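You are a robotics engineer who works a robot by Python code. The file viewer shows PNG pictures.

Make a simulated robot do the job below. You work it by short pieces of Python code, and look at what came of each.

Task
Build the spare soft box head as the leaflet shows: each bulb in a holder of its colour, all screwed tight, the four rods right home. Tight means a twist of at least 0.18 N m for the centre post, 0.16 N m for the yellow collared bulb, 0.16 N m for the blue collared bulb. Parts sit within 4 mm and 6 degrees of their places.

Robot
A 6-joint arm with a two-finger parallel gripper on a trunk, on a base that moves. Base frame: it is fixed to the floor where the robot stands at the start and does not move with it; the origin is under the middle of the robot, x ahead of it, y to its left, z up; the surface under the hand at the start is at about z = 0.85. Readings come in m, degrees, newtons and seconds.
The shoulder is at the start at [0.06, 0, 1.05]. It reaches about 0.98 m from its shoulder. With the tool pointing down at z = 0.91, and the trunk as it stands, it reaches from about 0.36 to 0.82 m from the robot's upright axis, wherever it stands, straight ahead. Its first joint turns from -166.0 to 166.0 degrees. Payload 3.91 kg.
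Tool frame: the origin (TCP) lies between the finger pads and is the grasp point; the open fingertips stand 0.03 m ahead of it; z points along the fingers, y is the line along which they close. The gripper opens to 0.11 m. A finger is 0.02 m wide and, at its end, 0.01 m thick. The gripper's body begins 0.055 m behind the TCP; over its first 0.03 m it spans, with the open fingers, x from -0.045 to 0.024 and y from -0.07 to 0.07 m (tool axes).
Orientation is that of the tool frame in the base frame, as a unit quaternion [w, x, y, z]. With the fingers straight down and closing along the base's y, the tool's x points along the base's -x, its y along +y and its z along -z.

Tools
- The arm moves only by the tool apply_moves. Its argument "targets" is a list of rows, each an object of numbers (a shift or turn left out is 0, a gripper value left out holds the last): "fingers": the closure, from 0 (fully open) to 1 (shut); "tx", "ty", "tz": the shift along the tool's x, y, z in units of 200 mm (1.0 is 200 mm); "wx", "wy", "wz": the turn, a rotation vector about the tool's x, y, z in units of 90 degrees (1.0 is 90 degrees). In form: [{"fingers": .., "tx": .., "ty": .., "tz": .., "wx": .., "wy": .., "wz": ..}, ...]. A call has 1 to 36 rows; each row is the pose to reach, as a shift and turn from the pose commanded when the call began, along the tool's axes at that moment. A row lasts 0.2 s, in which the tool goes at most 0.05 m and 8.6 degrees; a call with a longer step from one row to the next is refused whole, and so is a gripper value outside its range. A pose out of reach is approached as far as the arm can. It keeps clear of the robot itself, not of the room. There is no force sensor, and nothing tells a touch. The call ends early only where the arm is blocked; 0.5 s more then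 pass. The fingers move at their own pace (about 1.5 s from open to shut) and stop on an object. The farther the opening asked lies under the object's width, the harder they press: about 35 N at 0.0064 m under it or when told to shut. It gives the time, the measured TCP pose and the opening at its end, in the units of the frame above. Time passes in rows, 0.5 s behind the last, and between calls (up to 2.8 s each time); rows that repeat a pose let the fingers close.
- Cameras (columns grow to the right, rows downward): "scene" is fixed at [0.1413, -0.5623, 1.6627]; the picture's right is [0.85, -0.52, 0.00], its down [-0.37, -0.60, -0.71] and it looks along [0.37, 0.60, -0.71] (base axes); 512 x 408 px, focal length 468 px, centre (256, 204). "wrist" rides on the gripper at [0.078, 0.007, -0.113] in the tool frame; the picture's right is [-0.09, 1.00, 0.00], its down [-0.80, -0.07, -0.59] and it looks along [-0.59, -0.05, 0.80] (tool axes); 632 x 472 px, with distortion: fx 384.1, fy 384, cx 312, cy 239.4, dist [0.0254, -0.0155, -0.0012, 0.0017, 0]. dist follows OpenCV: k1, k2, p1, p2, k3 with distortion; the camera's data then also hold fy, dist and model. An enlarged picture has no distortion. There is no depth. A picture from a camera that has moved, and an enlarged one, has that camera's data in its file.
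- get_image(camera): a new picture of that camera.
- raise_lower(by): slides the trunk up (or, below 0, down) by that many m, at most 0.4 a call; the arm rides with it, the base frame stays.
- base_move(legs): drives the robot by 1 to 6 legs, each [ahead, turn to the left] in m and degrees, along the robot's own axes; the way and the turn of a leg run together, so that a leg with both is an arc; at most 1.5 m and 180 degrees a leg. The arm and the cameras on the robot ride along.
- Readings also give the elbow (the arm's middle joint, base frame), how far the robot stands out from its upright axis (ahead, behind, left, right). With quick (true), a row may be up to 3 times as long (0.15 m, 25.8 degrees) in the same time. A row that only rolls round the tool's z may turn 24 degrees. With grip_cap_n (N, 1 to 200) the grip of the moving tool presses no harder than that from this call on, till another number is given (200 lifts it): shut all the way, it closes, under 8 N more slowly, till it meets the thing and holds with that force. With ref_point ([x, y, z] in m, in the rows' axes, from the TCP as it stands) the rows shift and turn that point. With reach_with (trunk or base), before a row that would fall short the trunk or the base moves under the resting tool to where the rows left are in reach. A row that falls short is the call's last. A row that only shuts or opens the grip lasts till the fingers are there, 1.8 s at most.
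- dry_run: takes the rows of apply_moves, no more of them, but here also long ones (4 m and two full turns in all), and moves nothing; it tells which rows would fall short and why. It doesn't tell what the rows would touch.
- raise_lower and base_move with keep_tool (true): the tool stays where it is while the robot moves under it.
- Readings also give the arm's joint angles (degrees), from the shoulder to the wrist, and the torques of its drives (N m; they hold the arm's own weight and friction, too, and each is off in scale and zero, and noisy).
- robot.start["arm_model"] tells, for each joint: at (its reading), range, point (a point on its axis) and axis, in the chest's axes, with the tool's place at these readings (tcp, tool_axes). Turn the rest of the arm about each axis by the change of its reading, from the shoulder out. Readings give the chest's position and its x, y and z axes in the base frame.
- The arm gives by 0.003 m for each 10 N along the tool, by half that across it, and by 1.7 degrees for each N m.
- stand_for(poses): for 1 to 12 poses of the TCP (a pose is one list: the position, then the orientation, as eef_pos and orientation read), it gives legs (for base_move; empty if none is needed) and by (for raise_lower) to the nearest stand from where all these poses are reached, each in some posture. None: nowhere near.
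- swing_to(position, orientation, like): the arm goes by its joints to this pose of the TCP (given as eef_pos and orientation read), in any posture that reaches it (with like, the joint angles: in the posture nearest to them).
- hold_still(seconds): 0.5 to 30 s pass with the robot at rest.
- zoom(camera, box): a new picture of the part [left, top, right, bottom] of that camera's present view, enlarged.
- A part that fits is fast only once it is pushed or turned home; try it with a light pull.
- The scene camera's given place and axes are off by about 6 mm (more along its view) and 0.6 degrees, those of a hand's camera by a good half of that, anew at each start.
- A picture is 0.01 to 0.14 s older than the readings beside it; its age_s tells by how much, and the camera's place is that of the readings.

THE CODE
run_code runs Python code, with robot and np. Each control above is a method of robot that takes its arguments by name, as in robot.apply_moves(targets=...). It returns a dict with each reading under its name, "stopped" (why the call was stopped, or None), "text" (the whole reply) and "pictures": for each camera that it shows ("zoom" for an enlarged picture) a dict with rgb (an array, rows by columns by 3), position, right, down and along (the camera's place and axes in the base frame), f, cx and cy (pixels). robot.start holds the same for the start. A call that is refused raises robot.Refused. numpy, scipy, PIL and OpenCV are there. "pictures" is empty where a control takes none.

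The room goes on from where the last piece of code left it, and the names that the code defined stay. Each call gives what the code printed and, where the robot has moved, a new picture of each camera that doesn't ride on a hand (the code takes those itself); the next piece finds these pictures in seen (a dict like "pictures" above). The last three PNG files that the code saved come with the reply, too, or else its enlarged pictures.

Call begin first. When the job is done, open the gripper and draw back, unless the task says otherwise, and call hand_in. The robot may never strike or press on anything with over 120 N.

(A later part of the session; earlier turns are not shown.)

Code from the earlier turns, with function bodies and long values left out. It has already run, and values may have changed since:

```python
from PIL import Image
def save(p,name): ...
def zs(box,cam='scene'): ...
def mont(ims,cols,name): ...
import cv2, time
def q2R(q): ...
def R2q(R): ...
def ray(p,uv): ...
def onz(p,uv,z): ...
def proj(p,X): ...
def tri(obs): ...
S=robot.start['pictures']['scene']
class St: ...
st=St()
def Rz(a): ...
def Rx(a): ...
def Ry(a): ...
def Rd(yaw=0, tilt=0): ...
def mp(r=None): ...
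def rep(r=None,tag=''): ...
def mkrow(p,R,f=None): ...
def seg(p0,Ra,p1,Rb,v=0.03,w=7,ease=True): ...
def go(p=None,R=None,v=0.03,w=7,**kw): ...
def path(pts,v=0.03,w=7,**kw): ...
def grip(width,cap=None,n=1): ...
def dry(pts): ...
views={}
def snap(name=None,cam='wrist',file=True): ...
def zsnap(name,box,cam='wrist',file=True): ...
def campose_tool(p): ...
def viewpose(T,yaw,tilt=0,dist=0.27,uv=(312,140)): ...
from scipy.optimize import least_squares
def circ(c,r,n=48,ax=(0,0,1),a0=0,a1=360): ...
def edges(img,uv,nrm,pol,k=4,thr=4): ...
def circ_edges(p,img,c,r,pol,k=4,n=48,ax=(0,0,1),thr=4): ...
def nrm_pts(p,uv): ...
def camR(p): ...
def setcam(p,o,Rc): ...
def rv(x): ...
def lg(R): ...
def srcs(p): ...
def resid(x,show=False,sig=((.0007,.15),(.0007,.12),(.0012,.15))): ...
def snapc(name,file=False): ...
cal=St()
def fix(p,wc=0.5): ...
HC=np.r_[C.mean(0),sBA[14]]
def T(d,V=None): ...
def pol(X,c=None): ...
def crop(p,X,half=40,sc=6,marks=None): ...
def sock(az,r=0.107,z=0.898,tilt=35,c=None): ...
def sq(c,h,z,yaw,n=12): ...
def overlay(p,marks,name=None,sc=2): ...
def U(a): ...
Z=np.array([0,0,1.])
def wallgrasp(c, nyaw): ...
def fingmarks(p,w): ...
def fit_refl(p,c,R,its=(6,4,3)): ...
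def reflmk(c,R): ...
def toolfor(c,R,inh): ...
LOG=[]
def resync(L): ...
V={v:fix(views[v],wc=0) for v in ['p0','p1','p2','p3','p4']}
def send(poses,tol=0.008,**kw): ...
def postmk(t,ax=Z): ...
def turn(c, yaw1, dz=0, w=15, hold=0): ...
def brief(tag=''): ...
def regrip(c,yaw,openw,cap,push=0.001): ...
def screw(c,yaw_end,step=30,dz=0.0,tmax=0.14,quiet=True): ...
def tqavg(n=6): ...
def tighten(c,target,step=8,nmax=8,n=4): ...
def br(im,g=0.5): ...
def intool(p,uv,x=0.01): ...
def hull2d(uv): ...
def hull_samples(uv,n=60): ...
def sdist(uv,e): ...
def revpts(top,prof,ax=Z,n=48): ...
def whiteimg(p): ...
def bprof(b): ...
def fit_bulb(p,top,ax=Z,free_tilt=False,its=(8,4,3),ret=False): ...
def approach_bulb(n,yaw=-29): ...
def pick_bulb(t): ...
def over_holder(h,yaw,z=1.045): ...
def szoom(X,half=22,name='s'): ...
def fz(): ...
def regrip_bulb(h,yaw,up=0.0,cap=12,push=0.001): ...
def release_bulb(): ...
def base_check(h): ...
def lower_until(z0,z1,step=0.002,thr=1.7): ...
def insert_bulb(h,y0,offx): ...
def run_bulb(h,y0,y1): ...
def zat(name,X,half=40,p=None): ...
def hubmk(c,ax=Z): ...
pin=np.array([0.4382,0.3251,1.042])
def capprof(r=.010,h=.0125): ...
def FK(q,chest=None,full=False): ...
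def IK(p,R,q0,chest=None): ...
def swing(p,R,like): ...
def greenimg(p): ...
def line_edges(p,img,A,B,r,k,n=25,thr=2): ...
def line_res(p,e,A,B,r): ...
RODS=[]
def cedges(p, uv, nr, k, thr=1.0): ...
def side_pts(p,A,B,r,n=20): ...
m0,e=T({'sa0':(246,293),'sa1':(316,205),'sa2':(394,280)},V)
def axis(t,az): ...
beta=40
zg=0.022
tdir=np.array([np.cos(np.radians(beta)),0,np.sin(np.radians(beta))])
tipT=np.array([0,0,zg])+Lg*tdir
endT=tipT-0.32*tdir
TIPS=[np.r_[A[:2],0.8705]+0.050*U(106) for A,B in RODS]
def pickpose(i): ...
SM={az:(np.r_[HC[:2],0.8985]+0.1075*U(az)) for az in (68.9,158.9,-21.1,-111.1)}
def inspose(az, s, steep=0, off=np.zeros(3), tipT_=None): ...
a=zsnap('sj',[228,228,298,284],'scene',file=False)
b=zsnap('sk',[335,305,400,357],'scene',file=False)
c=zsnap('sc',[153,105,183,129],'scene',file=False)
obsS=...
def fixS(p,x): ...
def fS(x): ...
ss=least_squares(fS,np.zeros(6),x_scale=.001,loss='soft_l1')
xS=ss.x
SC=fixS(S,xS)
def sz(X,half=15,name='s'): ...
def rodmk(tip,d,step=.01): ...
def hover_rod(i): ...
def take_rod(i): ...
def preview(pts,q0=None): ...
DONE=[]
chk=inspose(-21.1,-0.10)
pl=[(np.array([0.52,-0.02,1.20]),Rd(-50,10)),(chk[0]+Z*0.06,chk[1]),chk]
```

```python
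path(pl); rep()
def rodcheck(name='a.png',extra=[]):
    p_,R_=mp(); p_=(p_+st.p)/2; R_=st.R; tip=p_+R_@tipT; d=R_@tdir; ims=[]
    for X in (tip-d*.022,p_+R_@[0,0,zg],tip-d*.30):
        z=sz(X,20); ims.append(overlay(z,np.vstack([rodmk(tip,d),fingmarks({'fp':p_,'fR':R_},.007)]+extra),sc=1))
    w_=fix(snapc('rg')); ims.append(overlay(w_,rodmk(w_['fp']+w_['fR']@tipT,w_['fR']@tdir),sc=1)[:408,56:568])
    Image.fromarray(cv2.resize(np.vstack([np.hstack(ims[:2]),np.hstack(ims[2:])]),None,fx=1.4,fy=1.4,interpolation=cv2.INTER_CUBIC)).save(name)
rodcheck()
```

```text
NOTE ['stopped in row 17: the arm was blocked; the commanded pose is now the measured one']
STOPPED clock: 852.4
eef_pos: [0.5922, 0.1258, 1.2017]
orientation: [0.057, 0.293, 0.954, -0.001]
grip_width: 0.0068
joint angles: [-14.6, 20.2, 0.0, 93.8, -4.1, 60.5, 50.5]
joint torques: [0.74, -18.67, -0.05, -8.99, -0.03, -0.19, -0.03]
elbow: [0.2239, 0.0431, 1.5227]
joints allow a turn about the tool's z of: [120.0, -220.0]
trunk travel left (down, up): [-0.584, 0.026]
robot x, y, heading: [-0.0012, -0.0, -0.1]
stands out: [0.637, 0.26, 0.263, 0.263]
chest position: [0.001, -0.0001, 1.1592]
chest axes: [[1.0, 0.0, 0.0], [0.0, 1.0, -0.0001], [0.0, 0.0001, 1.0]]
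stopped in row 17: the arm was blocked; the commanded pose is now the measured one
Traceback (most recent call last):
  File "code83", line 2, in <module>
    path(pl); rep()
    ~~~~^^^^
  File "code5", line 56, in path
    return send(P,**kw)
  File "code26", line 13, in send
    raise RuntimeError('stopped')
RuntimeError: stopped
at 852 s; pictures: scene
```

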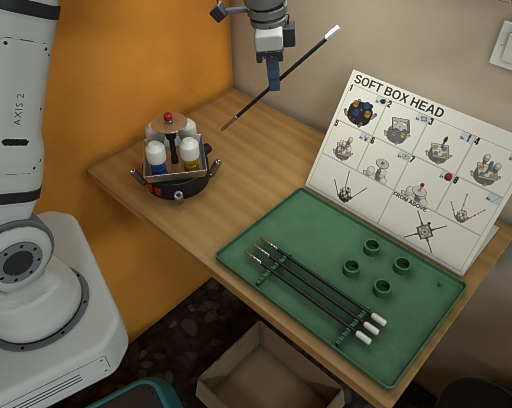

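```python
p0,Ra=pickpose(0); p0=p0+Z*.2; PP=[]
for p,R in pl: PP+=seg(p0,Ra,p,R,0.03,7); p0,Ra=np.array(p,float),R
q=np.array([31.6,32.3,0,102,26.2,78.7,29.4])
for k,(p,R) in enumerate(PP[:21]):
    q,e=IK(p,R,q); _,_,J_=FK(q,full=True); print(k+1,p,q.round(),'wrist',J_[5],'elbow',J_[3],'end',p+R@endT)
rodcheck()
```

```text
1 [ 0.483  -0.1487  1.0927] [ 31.  31.   0. 103.  26.  78.  30.] wrist [ 0.5198 -0.271   1.253 ] elbow [ 0.2674 -0.122   1.4818] end [ 0.5261 -0.2884  1.0795]
2 [ 0.4867 -0.1358  1.1034] [ 28.  29.   0. 103.  24.  77.  30.] wrist [ 0.5243 -0.2495  1.2698] elbow [ 0.2609 -0.1077  1.4908] end [ 0.5354 -0.2742  1.0974]
3 [ 0.4922 -0.1165  1.1195] [ 25.  26.   0. 104.  22.  75.  31.] wrist [ 0.5301 -0.2166  1.2944] elbow [ 0.2504 -0.0875  1.5028] end [ 0.549  -0.2518  1.1245]
4 [ 0.4978 -0.0972  1.1356] [ 21.  23.   0. 104.  20.  73.  33.] wrist [ 0.5347 -0.1832  1.318 ] elbow [ 0.2393 -0.069   1.5128] end [ 0.562  -0.2283  1.1516]
5 [ 0.5033 -0.0779  1.1517] [ 17.  20.   0. 104.  17.  72.  35.] wrist [ 0.5383 -0.1495  1.3406] elbow [ 0.228  -0.0523  1.521 ] end [ 0.5743 -0.2036  1.1786]
6 [ 0.5089 -0.0586  1.1678] [ 14.  18.   0. 104.  14.  71.  37.] wrist [ 0.5409 -0.1155  1.3622] elbow [ 0.2171 -0.0376  1.5277] end [ 0.5859 -0.1778  1.2055]
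7 [ 0.5144 -0.0393  1.1839] [ 10.  16.   0. 103.  11.  71.  39.] wrist [ 0.5423 -0.0813  1.3826] elbow [ 0.2069 -0.0247  1.5329] end [ 0.5967 -0.151   1.2321]
8 [ 0.5181 -0.0264  1.1946] [  7.  15.   0. 103.   9.  70.  41.] wrist [ 0.5428 -0.0586  1.3956] elbow [ 0.2008 -0.0171  1.5357] end [ 0.6034 -0.1326  1.2496]
9 [ 0.52 -0.02  1.2 ] [  6.  15.   0. 102.   7.  70.  41.] wrist [ 0.5428 -0.0472  1.4019] elbow [ 0.198  -0.0135  1.5369] end [ 0.6066 -0.1232  1.2583]
10 [ 0.5244 -0.0112  1.2001] [  4.  15.   0. 102.   7.  69.  42.] wrist [ 0.5448 -0.036   1.4026] elbow [ 0.1988 -0.0103  1.5366] end [ 0.6119 -0.1124  1.2608]
11 [0.5333 0.0063 1.2004] [  2.  15.   0. 102.   6.  68.  43.] wrist [ 0.5485 -0.0138  1.4039] elbow [ 0.201  -0.004   1.5359] end [ 0.6221 -0.0907  1.2656]
12 [0.5465 0.0325 1.2009] [ -2.  16.   0. 100.   4.  66.  45.] wrist [0.5538 0.0193 1.4053] elbow [0.2053 0.0056 1.5343] end [ 0.6371 -0.058   1.2728]
13 [0.5598 0.0588 1.2013] [-6. 17.  0. 99.  2. 64. 46.] wrist [0.5588 0.052  1.4062] elbow [0.2107 0.0156 1.5319] end [ 0.6514 -0.0249  1.2798]
14 [0.573  0.085  1.2017] [-10.  18.   0.  97.  -0.  62.  48.] wrist [0.5634 0.0843 1.4065] elbow [0.217  0.0261 1.5287] end [0.6651 0.0084 1.2867]
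15 [0.5863 0.1113 1.2022] [-13.  19.   0.  95.  -3.  61.  50.] wrist [0.5677 0.1162 1.4063] elbow [0.2241 0.0373 1.5246] end [0.6781 0.0419 1.2933]
16 [0.5996 0.1375 1.2026] [-16.  21.   0.  93.  -6.  60.  51.] wrist [0.5719 0.1475 1.4055] elbow [0.2319 0.0493 1.5196] end [0.6906 0.0756 1.2997]
17 [0.6128 0.1638 1.203 ] [-19.  23.   0.  90.  -8.  59.  53.] wrist [0.5758 0.1784 1.4041] elbow [0.24   0.062  1.5137] end [0.7024 0.1093 1.3058]
18 [0.6261 0.19   1.2035] [-22.  25.   0.  87. -11.  58.  54.] wrist [0.5796 0.2088 1.4023] elbow [0.2485 0.0754 1.5066] end [0.7136 0.1432 1.3117]
19 [0.6393 0.2163 1.2039] [-25.  27.   0.  84. -15.  58.  55.] wrist [0.5834 0.2386 1.3999] elbow [0.2572 0.0896 1.4983] end [0.7242 0.1771 1.3171]
20 [0.6482 0.2338 1.2042] [-26.  29.   0.  82. -17.  58.  56.] wrist [0.5859 0.2581 1.398 ] elbow [0.263  0.0993 1.4921] end [0.731  0.1997 1.3206]
21 [0.6526 0.2425 1.2043] [-27.  30.   0.  81. -18.  57.  56.] wrist [0.5871 0.2678 1.3969] elbow [0.266  0.1043 1.4888] end [0.7342 0.211  1.3222]
Traceback (most recent call last):
  File "code84", line 7, in <module>
    rodcheck()
    ^^^^^^^^
NameError: name 'rodcheck' is not defined
at 852 s; pictures: none, as the robot has not moved
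```

```python
def rodcheck(name='a.png',extra=[]):
    p_,R_=mp(); p_=(p_+st.p)/2; R_=st.R; tip=p_+R_@tipT; d=R_@tdir; ims=[]
    for X in (tip-d*.022,p_+R_@[0,0,zg],tip-d*.30):
        z=sz(X,20); ims.append(overlay(z,np.vstack([rodmk(tip,d),fingmarks({'fp':p_,'fR':R_},.007)]+extra),sc=1))
    w_=fix(snapc('rg')); ims.append(overlay(w_,rodmk(w_['fp']+w_['fR']@tipT,w_['fR']@tdir),sc=1)[:408,56:568])
    Image.fromarray(cv2.resize(np.vstack([np.hstack(ims[:2]),np.hstack(ims[2:])]),None,fx=1.4,fy=1.4,interpolation=cv2.INTER_CUBIC)).save(name)
go([0.57,0.06,1.11],v=0.02); rep()
rodcheck()
q0=np.array(st.last['joint angles'])
tg=np.array([0.62,0.06,1.12]);Rg=Rd(5,-85)
q1,e=IK(tg,Rg,[-5,20,0,130,0,-60,0]); print(q1,e)
for k in np.linspace(0,1,7):
    p_,R_,J_=FK(q0+(q1-q0)*k,full=True); print(p_,'tip',p_+R_@tipT,'end',p_+R_@endT,'wrist',J_[5],'elbow',J_[3])
```

```text
t854 p [0.5709 0.0587 1.1099] dp(mm) [ 0.9 -1.3 -0.1] dR [0. 0. 0.] g 0.0068 j [-7.7, 21.5, 0.0, 107.6, -4.0, 45.1, 44.5] tq [0.35, -18.33, -0.11, -7.92, -0.16, -0.1, 0.04] 
[ -6.7878  29.8475   0.     136.1744   1.8899 -71.0237  -0.4553] 2.604143987445204e-11
[0.5716 0.0587 1.1102] tip [0.4843 0.1228 0.9728] end [ 0.6636 -0.007   1.2039] wrist [0.5494 0.0659 1.3139] elbow [0.2413 0.0243 1.5178]
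[0.6016 0.0668 1.0835] tip [0.5389 0.1252 0.931 ] end [0.6787 0.0092 1.1944] wrist [0.5347 0.0627 1.2772] elbow [0.2499 0.0249 1.5133]
[0.6251 0.0723 1.0696] tip [0.5928 0.1246 0.9058] end [0.6807 0.0228 1.1962] wrist [0.5166 0.059  1.243 ] elbow [0.2584 0.0255 1.5086]
[0.6401 0.0743 1.0678] tip [0.6429 0.1195 0.8988] end [0.6684 0.0333 1.206 ] wrist [0.4954 0.0551 1.2117] elbow [0.2668 0.0261 1.5036]
[0.645  0.0727 1.0768] tip [0.6856 0.1087 0.9105] end [0.6417 0.0414 1.2203] wrist [0.4714 0.0509 1.1836] elbow [0.2751 0.0265 1.4985]
[0.6386 0.0676 1.0949] tip [0.7171 0.092  0.9404] end [0.6017 0.0478 1.2356] wrist [0.445  0.0466 1.1588] elbow [0.2833 0.027  1.4932]
[0.62 0.06 1.12] tip [0.7333 0.0699 0.987 ] end [0.5504 0.0539 1.2491] wrist [0.4166 0.0422 1.1378] elbow [0.2914 0.0273 1.4876]
at 854 s; pictures: scene, a.png
```

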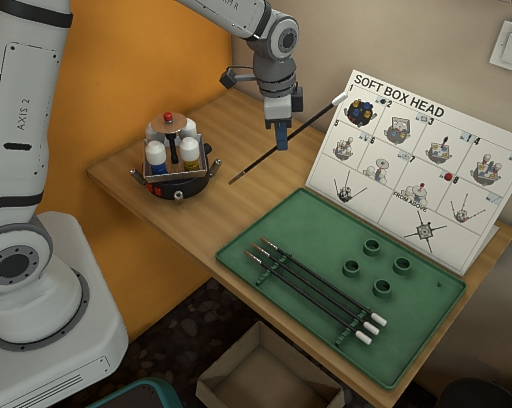

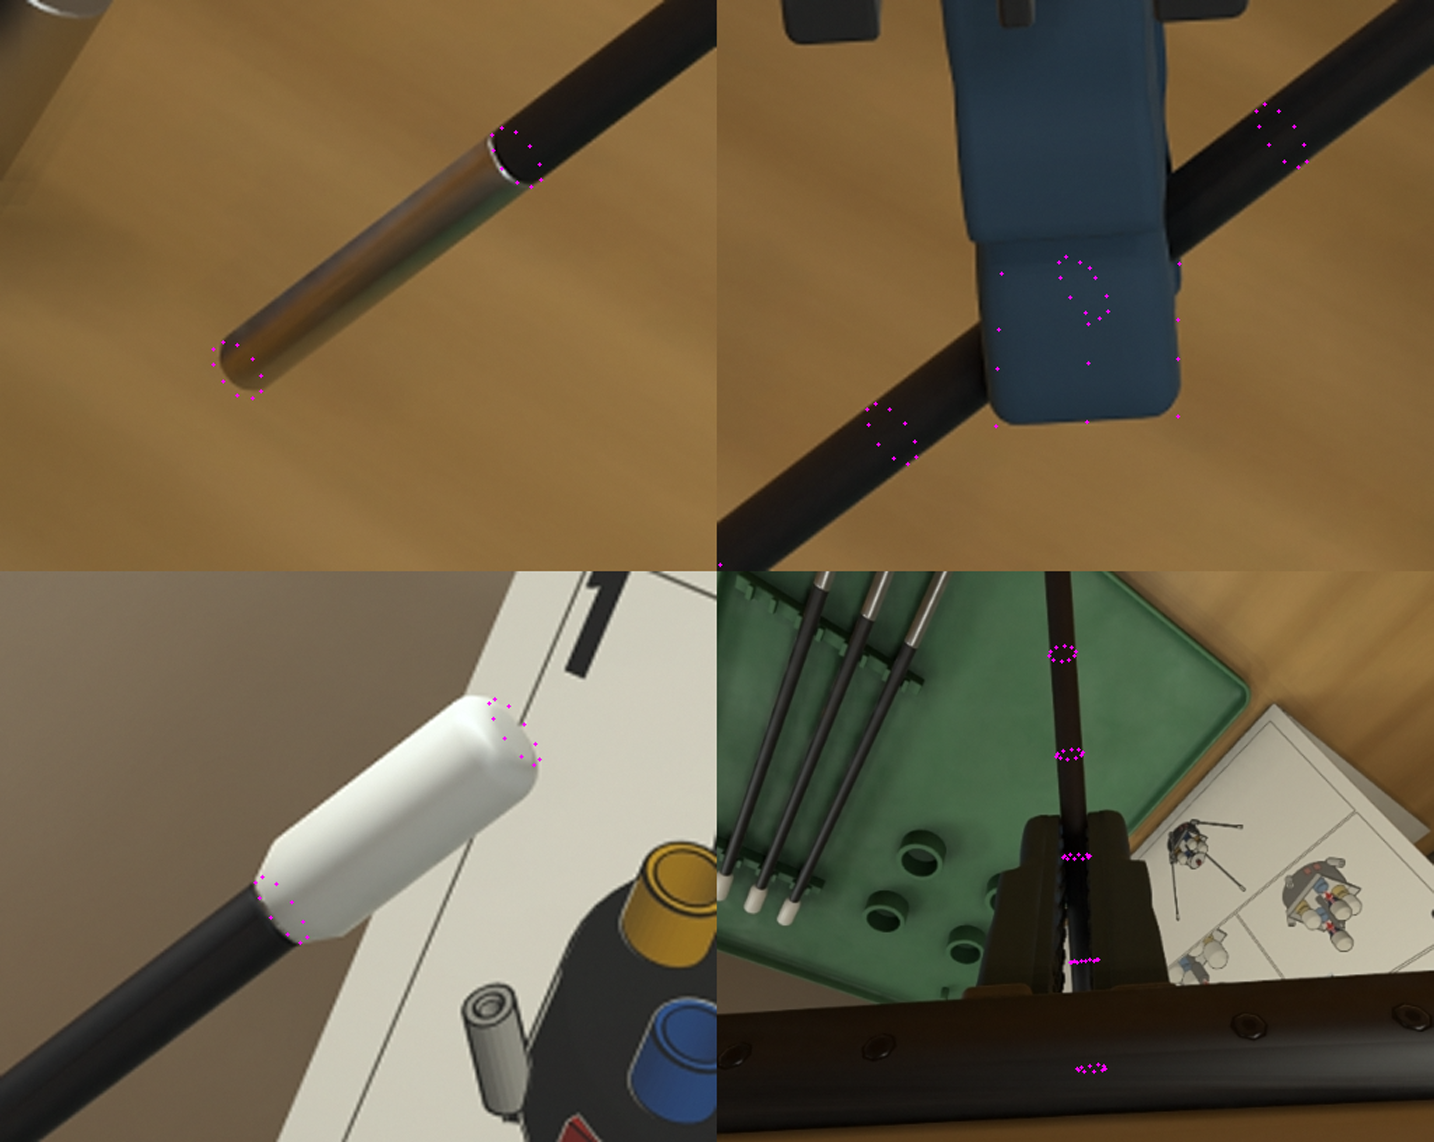

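```python
go([0.53,0.03,1.14]); rep()
q0=np.array(st.last['joint angles'])
tg=np.array([0.56,0.04,1.19]);Rg=Rd(4,-85)
q1,e=IK(tg,Rg,[-5,20,0,130,0,-60,0]); print(q1,e)
for k in np.linspace(0,1,7):
    p_,R_,J_=FK(q0+(q1-q0)*k,full=True); print(p_,'tip',p_+R_@tipT,'end',p_+R_@endT,'wrist',J_[5],'elbow',J_[3])
```

```text
t855 p [0.5309 0.0278 1.1396] dp(mm) [ 0.9 -2.2 -0.4] dR [ 0.11 -0.03  0.01] g 0.0068 j [-4.6, 13.9, 0.0, 113.7, -3.4, 46.4, 40.9] tq [0.33, -14.98, -0.15, -8.09, -0.16, -0.07, 0.04] 
[ -5.0079  13.3265   0.     145.7771   1.1231 -64.1017  -0.3998] 4.1072299342009903e-13
[0.531  0.0289 1.1392] tip [0.4437 0.093  1.0018] end [ 0.623  -0.0368  1.2329] wrist [0.5087 0.0359 1.3429] elbow [0.1935 0.0106 1.5386]
[0.5564 0.0359 1.1214] tip [0.4946 0.0927 0.9679] end [ 0.6327 -0.0207  1.2334] wrist [0.4888 0.0348 1.315 ] elbow [0.1928 0.0107 1.5388]
[0.5759 0.0414 1.1158] tip [0.545  0.0907 0.9508] end [ 0.6303 -0.0061  1.2436] wrist [0.4665 0.0335 1.2889] elbow [0.1922 0.0108 1.539 ]
[0.5876 0.0448 1.1214] tip [0.5919 0.0858 0.9514] end [0.6144 0.0065 1.2606] wrist [0.4418 0.0319 1.265 ] elbow [0.1916 0.0109 1.5393]
[0.5896 0.0456 1.1369] tip [0.6315 0.0773 0.97  ] end [0.5851 0.0172 1.2809] wrist [0.4151 0.0301 1.2434] elbow [0.1909 0.011  1.5395]
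[0.5807 0.0439 1.1604] tip [0.6599 0.0646 1.0059] end [0.5431 0.0265 1.3013] wrist [0.3865 0.028  1.2243] elbow [0.1903 0.0111 1.5397]
[0.56 0.04 1.19] tip [0.6734 0.0479 1.057 ] end [0.4903 0.0351 1.3191] wrist [0.3563 0.0258 1.2078] elbow [0.1896 0.0112 1.5399]
at 855 s; pictures: scene
```

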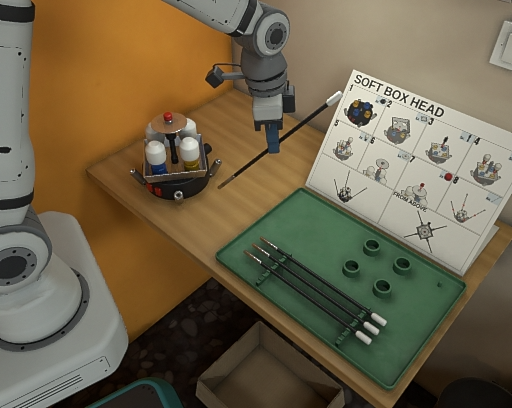

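```python
back=(st.p.copy(),st.R.copy(),q0.copy())
tg=np.array([0.575,0.04,1.19]); q1,e=IK(tg,Rg,q1); print(q1)
swing(tg,Rg,q1)
up1=fix(snapc('up1')); Image.fromarray(cv2.resize(up1['rgb'][::-1,::-1],None,fx=2,fy=2,interpolation=cv2.INTER_CUBIC)).save('a.png')
```

```text
[ -4.7664  14.6692   0.     143.3832   0.8636 -63.0491  -0.3217]
Traceback (most recent call last):
  File "code87", line 4, in <module>
    swing(tg,Rg,q1)
    ~~~~~^^^^^^^^^^
  File "code64", line 3, in swing
    r=robot.swing_to(position=[float(a) for a in p],orientation=R2q(R),like=[float(a) for a in like]); st.last=r
Refused: it found no way there; nothing moved
at 855 s; pictures: scene
```

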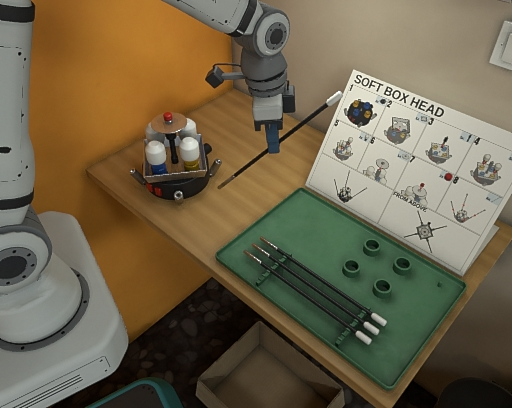

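```python
def ppose(az,r,z,steep=0):
    R=Rd(az,-(60-beta)-steep); return np.r_[HC[:2],z]+r*U(az)-R@tipT,R
def preview(pts):
    P_=[];p0,Ra=st.p,st.R
    for p,R in pts: P_+=seg(p0,Ra,p,R,0.01,3); p0,Ra=np.array(p,float),R
    q=np.array(st.last['joint angles']); Q=[]; rows=[]
    hand=np.array([[0,0,.03],[.024,.07,-.055],[.024,-.07,-.055],[-.045,.07,-.055],[-.045,-.07,-.055],[.1,.02,-.1],[.1,-.02,-.1],[.06,0,-.095],[.11,0,-.14],[-.05,0,-.12],[0,.06,-.13],[0,-.06,-.13]])
    for p,R in P_:
        q,e=IK(p,R,q); Q.append(q); pts_=p+(tipT-np.linspace(0,.32,33)[:,None]*tdir)@R.T; H=p+hand@R.T
        wall=0.220-((pts_-HC)@U(105.95)).max()-0.0055; wallh=0.220-((H-HC)@U(105.95)).max()
        L_=(pts_-HC)@Rz(68.9); rr=np.hypot(L_[:,0],L_[:,1]); z_=pts_[:,2]
        head=min(np.min(np.maximum(np.abs(L_[:,:2]).max(1)-0.0735,z_-0.937)),np.min(np.maximum(rr-0.078,z_-1.05)))-.004
        headh=np.min(np.maximum(np.hypot(*(H-HC)[:,:2].T)-0.078,H[:,2]-1.05))
        _,_,J_=FK(q,full=True); links=np.array([a+(b-a)*k for a,b in ((J_[1],J_[3]),(J_[4],J_[5]),(J_[5],p-R[:,2]*.13)) for k in np.linspace(0,1,12)])
        arm=np.linalg.norm(pts_[:,None]-links[None,:24],axis=2).min()
        O=[SM[az]+axis(30,az)*np.linspace(0,.28,29)[:,None] for az in DONE]
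        oth=min([np.linalg.norm(X[:,None]-o[None],axis=2).min() for o in O for X in (pts_,H)]+[9]); otha=min([np.linalg.norm(links[:,None]-o[None],axis=2).min() for o in O]+[9])
        rows.append((wall,wallh,head,headh,arm,oth,otha,z_.min(),J_[5][2],pts_[:,0].max(),e))
    Q=np.array(Q);rows=np.array(rows); print('jmin',Q.min(0).round(),'jmax',Q.max(0).round())
    print(dict(zip('wall wall_hand head head_hand arm others others_arm zmin'.split(),rows.min(0)[:8].round(3).tolist())),'wrist z max %.3f'%rows[:,8].max(),'max x %.3f'%rows[:,9].max(),'ik %.2f'%rows[:,10].max())
pl=[ppose(-30,0.155,0.95),ppose(-5,0.15,0.95),ppose(20,0.14,0.95,3),ppose(40,0.13,0.95,7),ppose(55,0.115,0.95,8),ppose(68.9,0.108,0.945,7),ppose(68.9,0.1115,0.913,4)]
preview(pl)
```

```text
jmin [-45.  14.   0.  82. -23.  28. -41.] jmax [ -5.  38.   0. 114.  22.  46.  70.]
{'wall': 0.014, 'wall_hand': 0.025, 'head': 0.019, 'head_hand': 0.068, 'arm': 0.174, 'others': 9.0, 'others_arm': 9.0, 'zmin': 0.913} wrist z max 1.343 max x 0.747 ik 0.00
at 855 s; pictures: none, as the robot has not moved
```

```python
for p_,R_ in pl[:5]:
    go(p_,R_,v=0.02,w=5); rep()
def stats(L=None):
    L=L or LOG; print('mean off',np.round(np.mean([m-cp for cp,cR,m,mR in L],0)*1000,2),np.degrees(np.mean([lg(mR@cR.T) for cp,cR,m,mR in L],0)).round(2),len(L))
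stats(); resync(list(LOG))
go(*pl[5],v=0.015,w=4); rep()
rodcheck()
```

```text
t858 p [0.6368 0.2104 1.1088] dp(mm) [ 1.8 -1.2 -0.4] dR [ 0.12 -0.07 -0.11] g 0.0068 j [-25.5, 32.0, 0.0, 92.2, -22.7, 46.5, 70.1] tq [0.71, -22.79, -0.05, -7.93, -0.36, -0.26, 0.02] 
 t860 p [0.6606 0.3043 1.11  ] dp(mm) [ 0.9 -1.6  0.8] dR [0.29 0.04 0.05] g 0.0068 j [-30.3, 37.6, 0.0, 82.2, -16.0, 44.6, 45.2] tq [0.73, -24.2, -0.03, -8.63, -0.2, -0.35, 0.0] 
 t862 p [0.63   0.394  1.1135] dp(mm) [ 0.2 -1.1  0.7] dR [0.13 0.06 0.13] g 0.0068 j [-36.5, 37.8, 0.0, 81.8, -9.9, 38.5, 23.0] tq [1.17, -25.01, -0.22, -8.83, -0.12, -0.54, 0.03] 
 t864 p [0.5786 0.4415 1.1161] dp(mm) [ 0.7 -1.1 -0.8] dR [ 0.25 -0.01  0.12] g 0.0068 j [-40.4, 34.2, 0.0, 88.7, 0.2, 30.1, 0.1] tq [0.45, -22.91, -0.07, -8.42, 0.05, -0.57, 0.08] 
 t865 p [0.532  0.459  1.1174] dp(mm) [-0.4 -1.2 -0.4] dR [ 0.29  0.11 -0.17] g 0.0068 j [-42.3, 31.3, 0.0, 94.0, 13.1, 27.8, -22.7] tq [1.12, -22.68, 0.01, -8.7, 0.09, -0.5, 0.0] 
mean off [ 0.72 -1.39 -0.09] [0.17 0.02 0.  ] 7
resync [0.1692 0.0155 0.0035] [ 0.7098 -1.3989  0.4788]
 t867 p [0.4944 0.4736 1.1115] dp(mm) [-1.4 -1.5 -0.4] dR [ 0.08  0.13 -0.08] g 0.0068 j [-43.9, 30.9, 0.0, 95.4, 22.3, 30.8, -41.9] tq [0.8, -22.29, -0.06, -8.43, 0.07, -0.42, 0.07]
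at 867 s; pictures: scene, a.png
```

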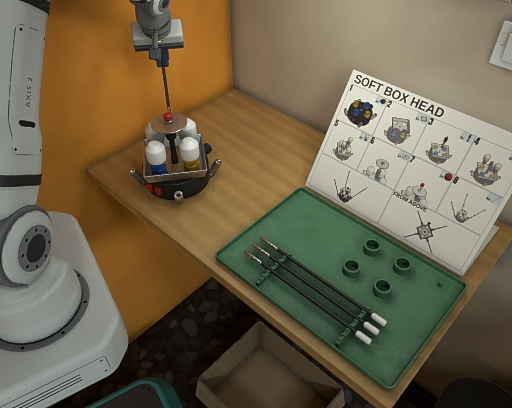

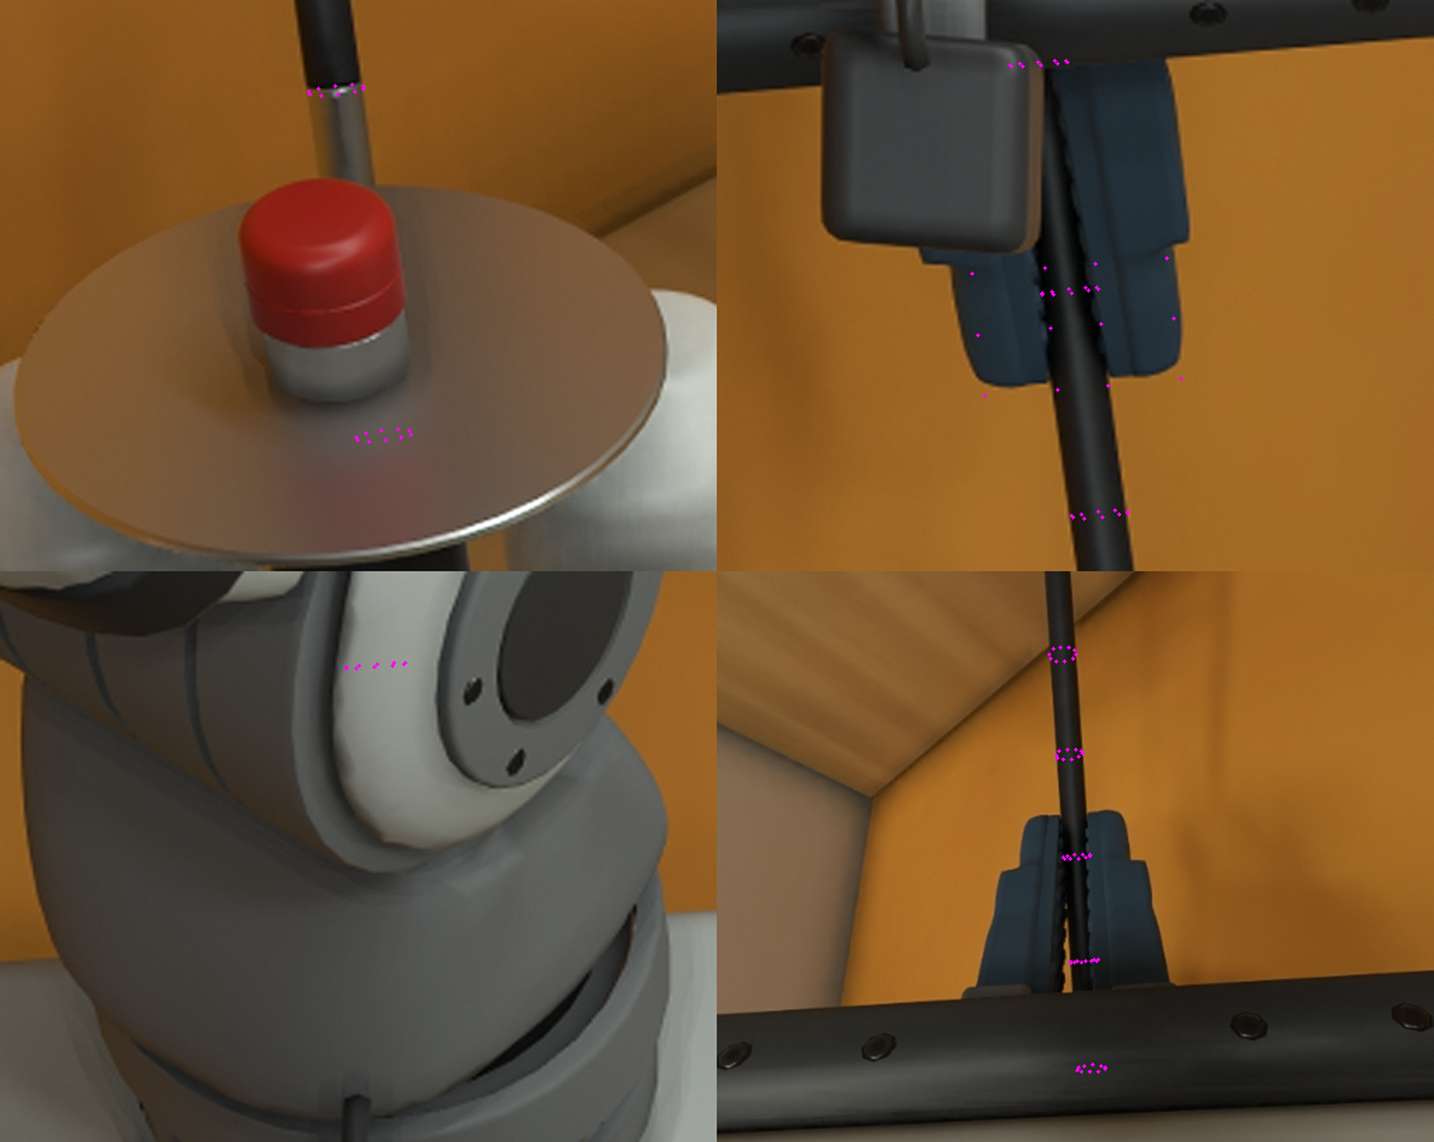

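```python
def feed(az,steps,lim=0.0035,off=np.zeros(3)):
    ax=axis(30,az); t_=U(az+90); n_=np.cross(t_,ax)
    for s_,steep in steps:
        go(*inspose(az,s_,steep,off),v=0.004,w=1.0); p_,R_=mp(); d=p_-st.p; tq=st.last['joint torques']
        print('s %.3f lag %.1f tang %.1f norm %.1f dR'%(s_,d@ax*1000,d@t_*1000,d@n_*1000),np.degrees(lg(R_@st.R.T)).round(2),'tq',tq[:2],tq[3:])
        if d@ax>lim: return s_
    return None
az=68.9
go(*pl[6],v=0.01,w=2); rep()
print(feed(az,[(-.008,3.2),(-.003,2.8),(0.0,2.5),(.003,2.2),(.006,2.0),(.010,1.5),(.014,1.0),(.018,.5),(.022,0),(.026,0),(.030,0)],lim=0.0025))
rodcheck()
```

```text
t869 p [0.5    0.4866 1.0758] dp(mm) [-0.2  0.2 -1.1] dR [-0.35 -0.03  0.01] g 0.0068 j [-45.0, 35.8, 0.0, 92.2, 17.9, 31.3, -37.6] tq [0.55, -23.27, -0.08, -8.05, 0.18, -0.5, 0.0] 
s -0.008 lag 0.6 tang 0.1 norm -0.2 dR [-0.08 -0.07  0.05] tq [0.69, -22.94] [-8.41, 0.15, -0.49, 0.04]
s -0.003 lag -1.1 tang 1.5 norm -0.8 dR [-0.14  0.03  0.06] tq [1.09, -23.9] [-7.78, 0.16, -0.46, 0.0]
s 0.000 lag -0.9 tang -0.8 norm -1.2 dR [-0.22  0.25  0.03] tq [0.61, -23.56] [-8.29, 0.07, -0.35, 0.04]
s 0.003 lag -0.3 tang 0.1 norm 1.6 dR [0.06 0.14 0.03] tq [0.77, -24.08] [-7.87, 0.17, -0.43, -0.03]
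s 0.006 lag -0.6 tang 0.4 norm 0.3 dR [-0.16  0.22  0.06] tq [0.41, -23.45] [-7.95, 0.04, -0.19, 0.07]
s 0.010 lag -2.0 tang 0.3 norm -0.6 dR [-0.01  0.1   0.05] tq [0.78, -23.85] [-7.86, 0.23, -0.26, 0.01]
s 0.014 lag -1.3 tang 0.1 norm 1.9 dR [-0.23 -0.11  0.03] tq [0.84, -23.66] [-8.11, -0.05, -0.26, 0.01]
s 0.018 lag -0.6 tang 0.5 norm 0.1 dR [ 0.02 -0.17  0.04] tq [0.68, -23.6] [-8.03, -0.01, -0.32, 0.04]
s 0.022 lag 0.7 tang -0.4 norm 0.6 dR [-0.08 -0.17  0.06] tq [0.86, -23.16] [-7.92, -0.01, -0.19, 0.04]
s 0.026 lag -1.6 tang 1.2 norm 2.4 dR [ 0.02 -0.1   0.08] tq [1.08, -24.59] [-7.74, 0.17, -0.4, -0.02]
s 0.030 lag -1.3 tang 0.2 norm 0.7 dR [ 0.02 -0.1   0.08] tq [0.7, -23.61] [-7.88, -0.11, -0.25, 0.02]
None
at 877 s; pictures: scene, a.png
```

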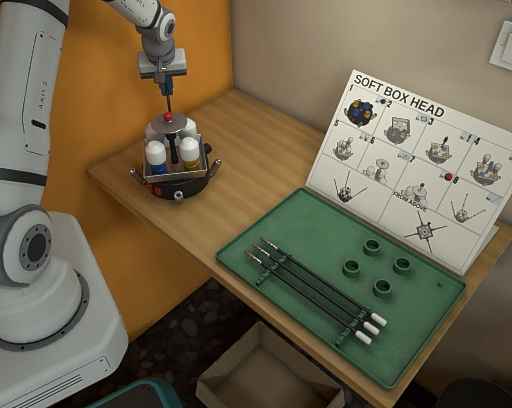

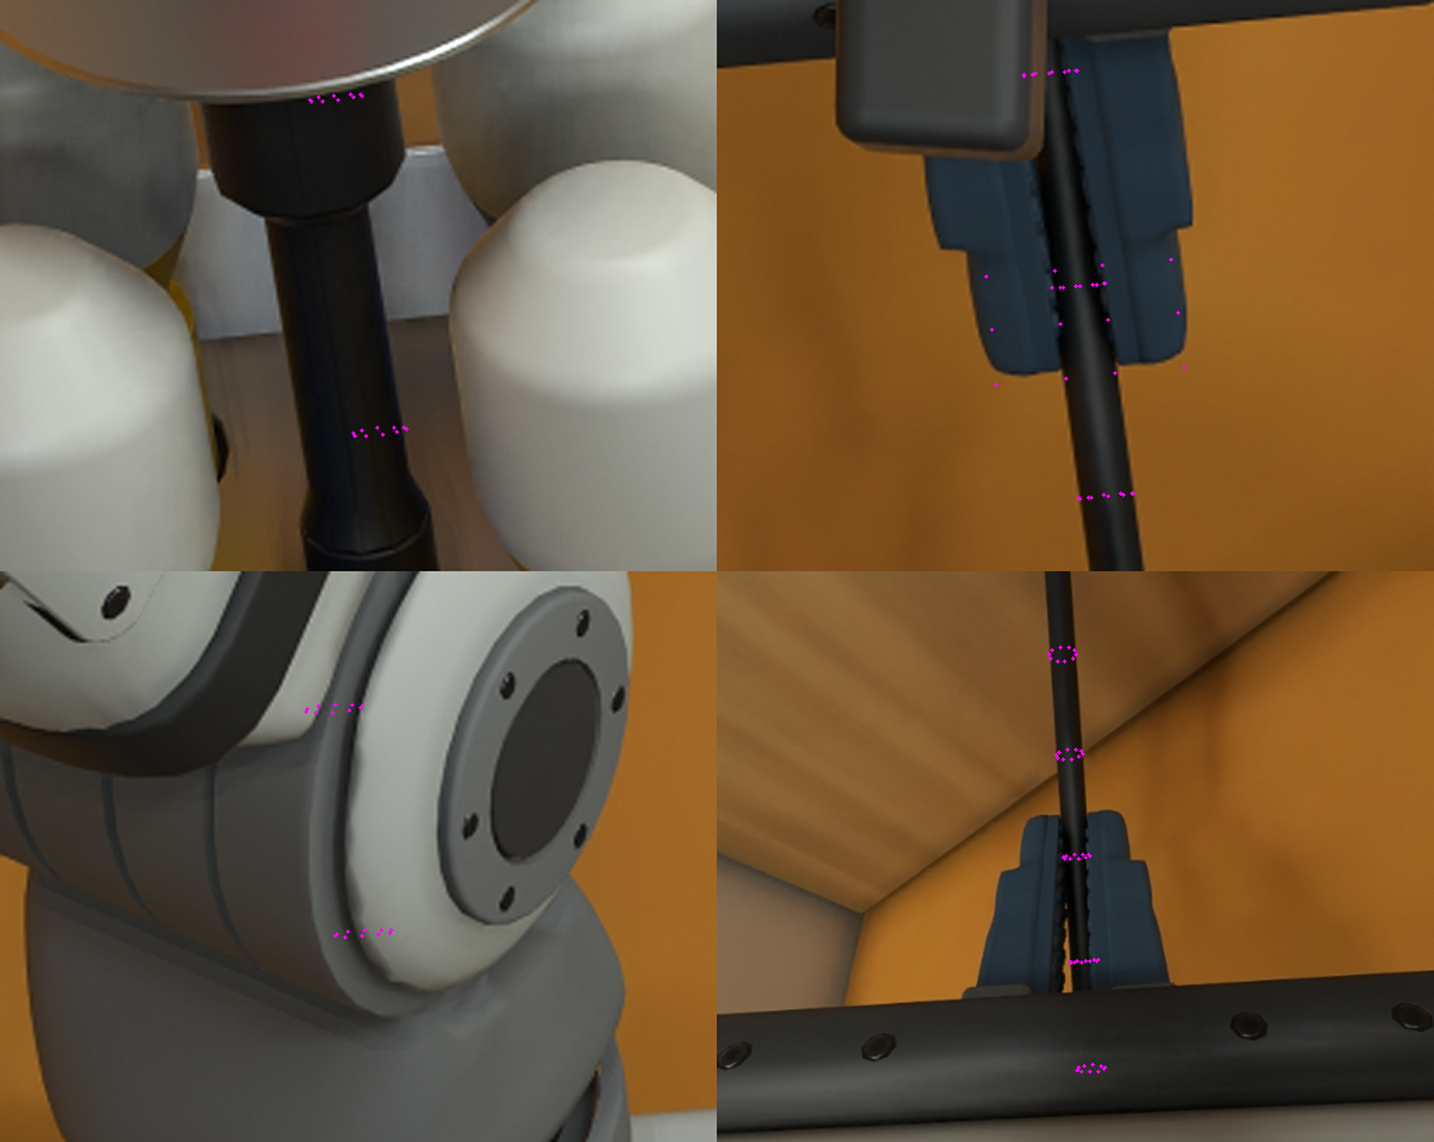

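```python
print(feed(az,[(s_,0) for s_ in np.arange(.032,.0521,.0015)],lim=0.003))
a=zsnap('s',[130,125,220,205],'scene',file=False); save(a,'a.png')
```

```text
s 0.032 lag -1.0 tang 1.1 norm 1.0 dR [ 0.02 -0.1   0.08] tq [0.63, -24.05] [-7.55, 0.02, -0.35, 0.01]
s 0.034 lag -1.0 tang 0.8 norm 0.6 dR [ 0.02 -0.1   0.08] tq [0.79, -23.71] [-8.05, -0.04, -0.24, 0.05]
s 0.035 lag -1.1 tang 0.1 norm 0.7 dR [ 0.02 -0.1   0.08] tq [0.58, -23.7] [-7.91, 0.0, -0.26, 0.02]
s 0.037 lag -0.5 tang -1.2 norm 1.0 dR [-0.05 -0.01  0.09] tq [0.74, -23.58] [-8.09, 0.01, -0.3, 0.05]
s 0.038 lag -1.3 tang -0.2 norm -0.3 dR [ 0.02 -0.1   0.08] tq [0.98, -24.35] [-7.28, 0.13, -0.26, 0.0]
s 0.040 lag -0.9 tang 1.4 norm 0.7 dR [ 0.02 -0.1   0.08] tq [1.09, -23.65] [-7.75, 0.15, -0.28, -0.03]
s 0.041 lag 0.2 tang 1.3 norm 1.0 dR [ 0.02 -0.1   0.08] tq [1.35, -22.51] [-6.26, 0.08, -0.11, -0.02]
s 0.043 lag 1.6 tang 1.4 norm 0.5 dR [-0.14 -0.07  0.07] tq [1.3, -19.52] [-5.35, -0.19, 0.19, 0.03]
s 0.044 lag 3.8 tang 0.3 norm -0.6 dR [ 0.19 -0.12 -0.01] tq [1.65, -18.91] [-3.72, -0.22, 0.47, -0.01]
0.04400000000000001
at 881 s; pictures: scene, a.png
```

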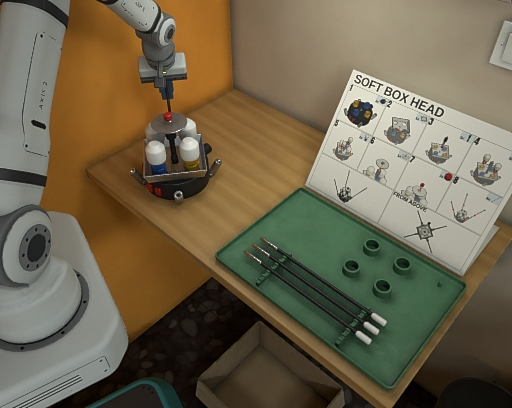

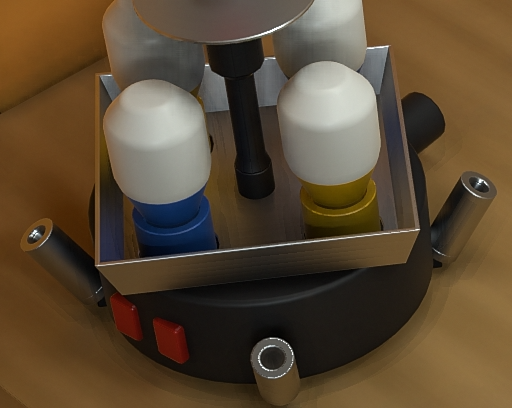

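```python
print(feed(az,[(s_,0) for s_ in (.0455,.047,.0485)],lim=0.0075))
print('back'); print(feed(az,[(s_,0) for s_ in (.044,.042,.041,.040,.039)],lim=0.02))
a=zsnap('s',[130,125,220,205],'scene',file=False); save(a,'a.png')
```

```text
s 0.045 lag 5.2 tang 0.2 norm -0.5 dR [ 0.19 -0.12 -0.01] tq [1.85, -15.59] [-2.46, -0.51, 0.88, 0.03]
s 0.047 lag 6.7 tang 0.4 norm -1.0 dR [ 0.16 -0.28 -0.04] tq [2.27, -14.94] [-0.79, -0.47, 1.09, -0.03]
 t883 p [0.495  0.4738 1.0232] dp(mm) [0.9 3.2 7.5] dR [ 0.16 -0.28 -0.04] g 0.0068 j [-44.9, 39.6, 0.0, 94.1, 16.9, 28.6, -37.7] tq [2.28, -12.85, 0.05, -0.16, -0.59, 1.2, -0.04] 
Traceback (most recent call last):
  File "code92", line 2, in <module>
    print(feed(az,[(s_,0) for s_ in (.0455,.047,.0485)],lim=0.0075))
          ~~~~^^^^^^^^^^^^^^^^^^^^^^^^^^^^^^^^^^^^^^^^^^^^^^^^^^^^^
  File "code90", line 5, in feed
    go(*inspose(az,s_,steep,off),v=0.004,w=1.0); p_,R_=mp(); d=p_-st.p; tq=st.last['joint torques']
    ~~^^^^^^^^^^^^^^^^^^^^^^^^^^^^^^^^^^^^^^^^^
  File "code5", line 50, in go
    return send(seg(st.p,st.R,p,R,v,w),**kw)
  File "code26", line 17, in send
    rep(); raise RuntimeError('off track')
           ^^^^^^^^^^^^^^^^^^^^^^^^^^^^^^^
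RuntimeError: off track
at 883 s; pictures: scene
```

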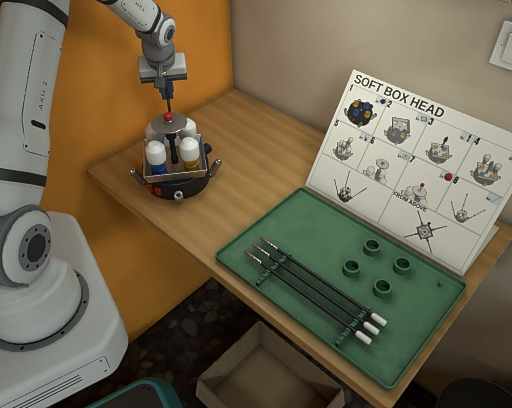

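```python
print(feed(az,[(s_,0) for s_ in (.044,.042,.040,.039,.038,.037)],lim=0.02))
a=zsnap('s',[130,125,220,205],'scene',file=False); save(a,'a.png')
```

```text
s 0.044 lag 3.7 tang 0.1 norm -0.3 dR [ 0.2  -0.14  0.05] tq [1.21, -18.18] [-3.78, -0.37, 0.59, 0.01]
s 0.042 lag 1.8 tang 0.1 norm 0.0 dR [ 0.02 -0.1   0.08] tq [1.3, -21.27] [-5.63, -0.06, 0.4, -0.01]
s 0.040 lag -1.2 tang -0.5 norm 0.8 dR [-0.11  0.08  0.1 ] tq [0.89, -23.97] [-6.77, -0.05, -0.06, 0.01]
s 0.039 lag -1.8 tang -0.5 norm 0.6 dR [-0.11  0.08  0.1 ] tq [0.83, -24.0] [-7.76, 0.12, -0.3, -0.04]
s 0.038 lag -0.4 tang 0.8 norm 0.8 dR [-0.12  0.06  0.26] tq [0.97, -24.3] [-7.98, 0.17, -0.25, 0.0]
s 0.037 lag -0.5 tang -0.1 norm 0.6 dR [-0.11  0.08  0.1 ] tq [0.65, -24.46] [-7.41, 0.2, -0.44, -0.01]
None
at 886 s; pictures: scene, a.png
```

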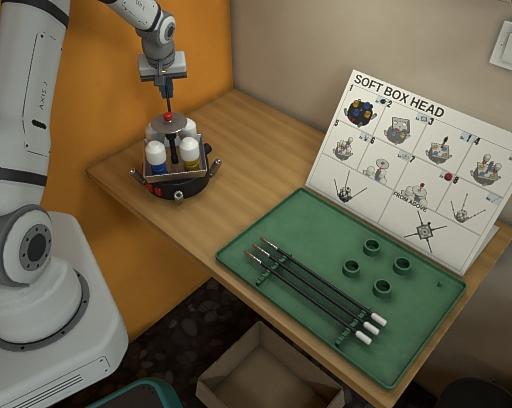

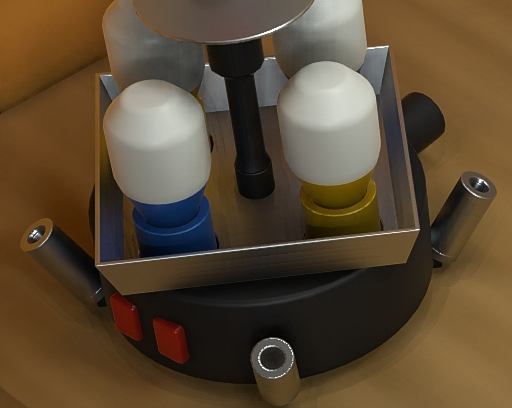

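```python
print(feed(az,[(s_,0) for s_ in (.040,.043,.0415)],lim=0.02))
def let_go(az):
    grip(0.03); go(st.p-st.R[:,2]*0.05,v=0.012); go(st.p-st.R[:,2]*0.065,v=0.02); DONE.append(az); rep()
let_go(az)
ims=[]
for v,a_ in (('sl',158.9),('sr',-21.1)):
    ax=axis(30,a_); ims.append(overlay(fixS(views[v],xS),np.vstack([circ(SM[a_]-ax*d_,.0098,36,ax) for d_ in (0,.040,.046)]),sc=1))
ax=axis(30,-111.1)
ims.append(overlay(V['sa1'],np.vstack([circ(m0-ax*d_,.0044,24,ax) for d_ in (0,.040)]),sc=3)[410:818,700:1212])
ims.append(overlay(V['sa2'],np.vstack([circ(m0-ax*d_,.0098,36,ax) for d_ in (0,.040,.046)]),sc=1)[:408,60:572])
Image.fromarray(cv2.resize(np.vstack([np.hstack(ims[:2]),br(np.hstack(ims[2:]),.7)]),None,fx=1.4,fy=1.4,interpolation=cv2.INTER_CUBIC)).save('a.png')
```

```text
s 0.040 lag 0.2 tang 0.0 norm 1.5 dR [-0.11  0.08  0.1 ] tq [0.78, -23.77] [-7.44, 0.2, -0.31, -0.01]
s 0.043 lag 2.5 tang 0.7 norm 0.5 dR [ 0.1  -0.18 -0.03] tq [1.43, -20.4] [-4.93, -0.12, 0.25, 0.03]
s 0.042 lag 1.1 tang 0.6 norm 0.6 dR [-0.05 -0.01  0.09] tq [1.44, -22.63] [-5.68, 0.02, 0.02, -0.01]
None
 t891 p [0.481  0.4383 1.1303] dp(mm) [-0.2  1.1  0.4] dR [ 0.02 -0.1   0.08] g 0.03 j [-43.3, 27.1, 0.0, 97.0, 13.7, 38.5, -35.1] tq [0.97, -19.8, -0.09, -8.1, 0.01, -0.28, 0.05]
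at 891 s; pictures: scene, a.png
```

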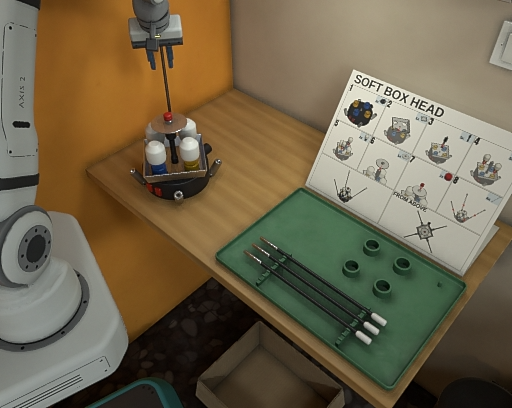

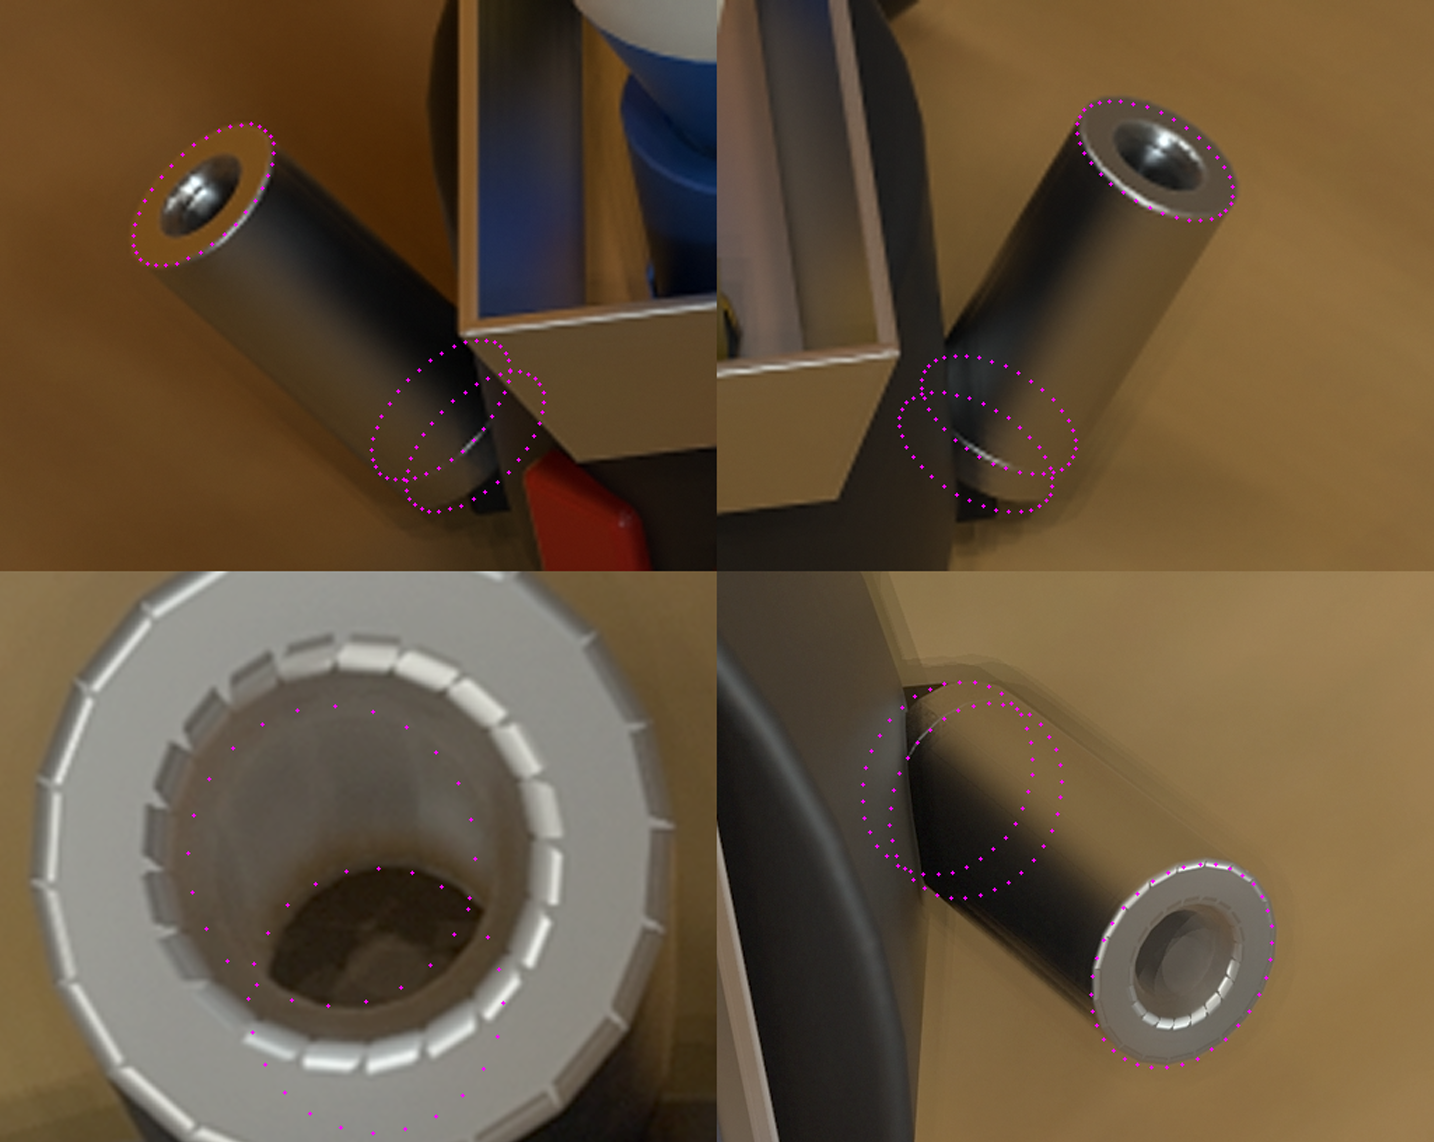

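```python
go([0.47,0.30,1.135],st.R); go([0.50,0.0,1.13],Rd(60)); st.yaw=60; rep()
a=sz(SM[68.9]+axis(30,68.9)*.2,45); save(a,'a.png')
pl=[(np.array([0.56,-0.02,1.14]),Rd(55,-50)),(np.array([0.57,0.0,1.17]),Rd(50,-100))]
q=np.array(st.last['joint angles']); p0,Ra=st.p,st.R; PP=[]
for p,R in pl: PP+=seg(p0,Ra,p,R,0.03,7); p0,Ra=np.array(p,float),R
for k,(p,R) in enumerate(PP):
    q,e=IK(p,R,q); _,_,J_=FK(q,full=True)
    if k%3==0 or k==len(PP)-1: print(q.round(),'wrist',J_[5],'elbow',J_[3],'cam',p+R@cal.c)
dry(PP);
```

```text
t896 p [0.4994 0.0004 1.1317] dp(mm) [-0.6  0.4  1.7] dR [ 0.16 -0.04  0.16] g 0.03 j [0.0, 13.3, 0.0, 115.8, 0.2, 50.8, -60.4] tq [0.29, -14.5, 0.03, -7.41, -0.14, -0.11, 0.04] 
[  1.  13.   0. 116.   2.  50. -62.] wrist [ 0.4984 -0.0072  1.3353] elbow [ 0.1886 -0.002   1.5408] cam [ 0.4537 -0.0692  1.2387]
[  8.  13.   0. 118.  25.  44. -84.] wrist [ 0.4862 -0.0626  1.3278] elbow [ 0.1851 -0.0183  1.5415] cam [ 0.4567 -0.0975  1.2134]
[  16.   16.    0.  120.   54.   46. -111.] wrist [ 0.4746 -0.1181  1.3001] elbow [ 0.1978 -0.0392  1.5355] cam [ 0.4656 -0.1194  1.1772]
[  20.   19.    0.  120.   70.   52. -127.] wrist [ 0.4699 -0.1487  1.2717] elbow [ 0.2152 -0.0562  1.5264] cam [ 0.4755 -0.1274  1.1505]
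[  22.   21.    0.  123.   84.   60. -139.] wrist [ 0.4545 -0.1613  1.2421] elbow [ 0.2256 -0.0677  1.5198] cam [ 0.4764 -0.1198  1.1282]
[  24.   27.    0.  126.   99.   76. -153.] wrist [ 0.4409 -0.1667  1.1898] elbow [ 0.2546 -0.0851  1.5012] cam [ 0.4853 -0.0991  1.0969]
[  22.   33.    0.  127.  109.   92. -161.] wrist [ 0.4396 -0.1568  1.1404] elbow [ 0.2902 -0.0951  1.4753] cam [ 0.5003 -0.0723  1.0745]
[  22.   34.    0.  127.  110.   94. -162.] wrist [ 0.4402 -0.1546  1.1343] elbow [ 0.2951 -0.0956  1.4715] cam [ 0.5026 -0.0684  1.0722]
every row is in reach
at 896 s; pictures: scene, a.png
```

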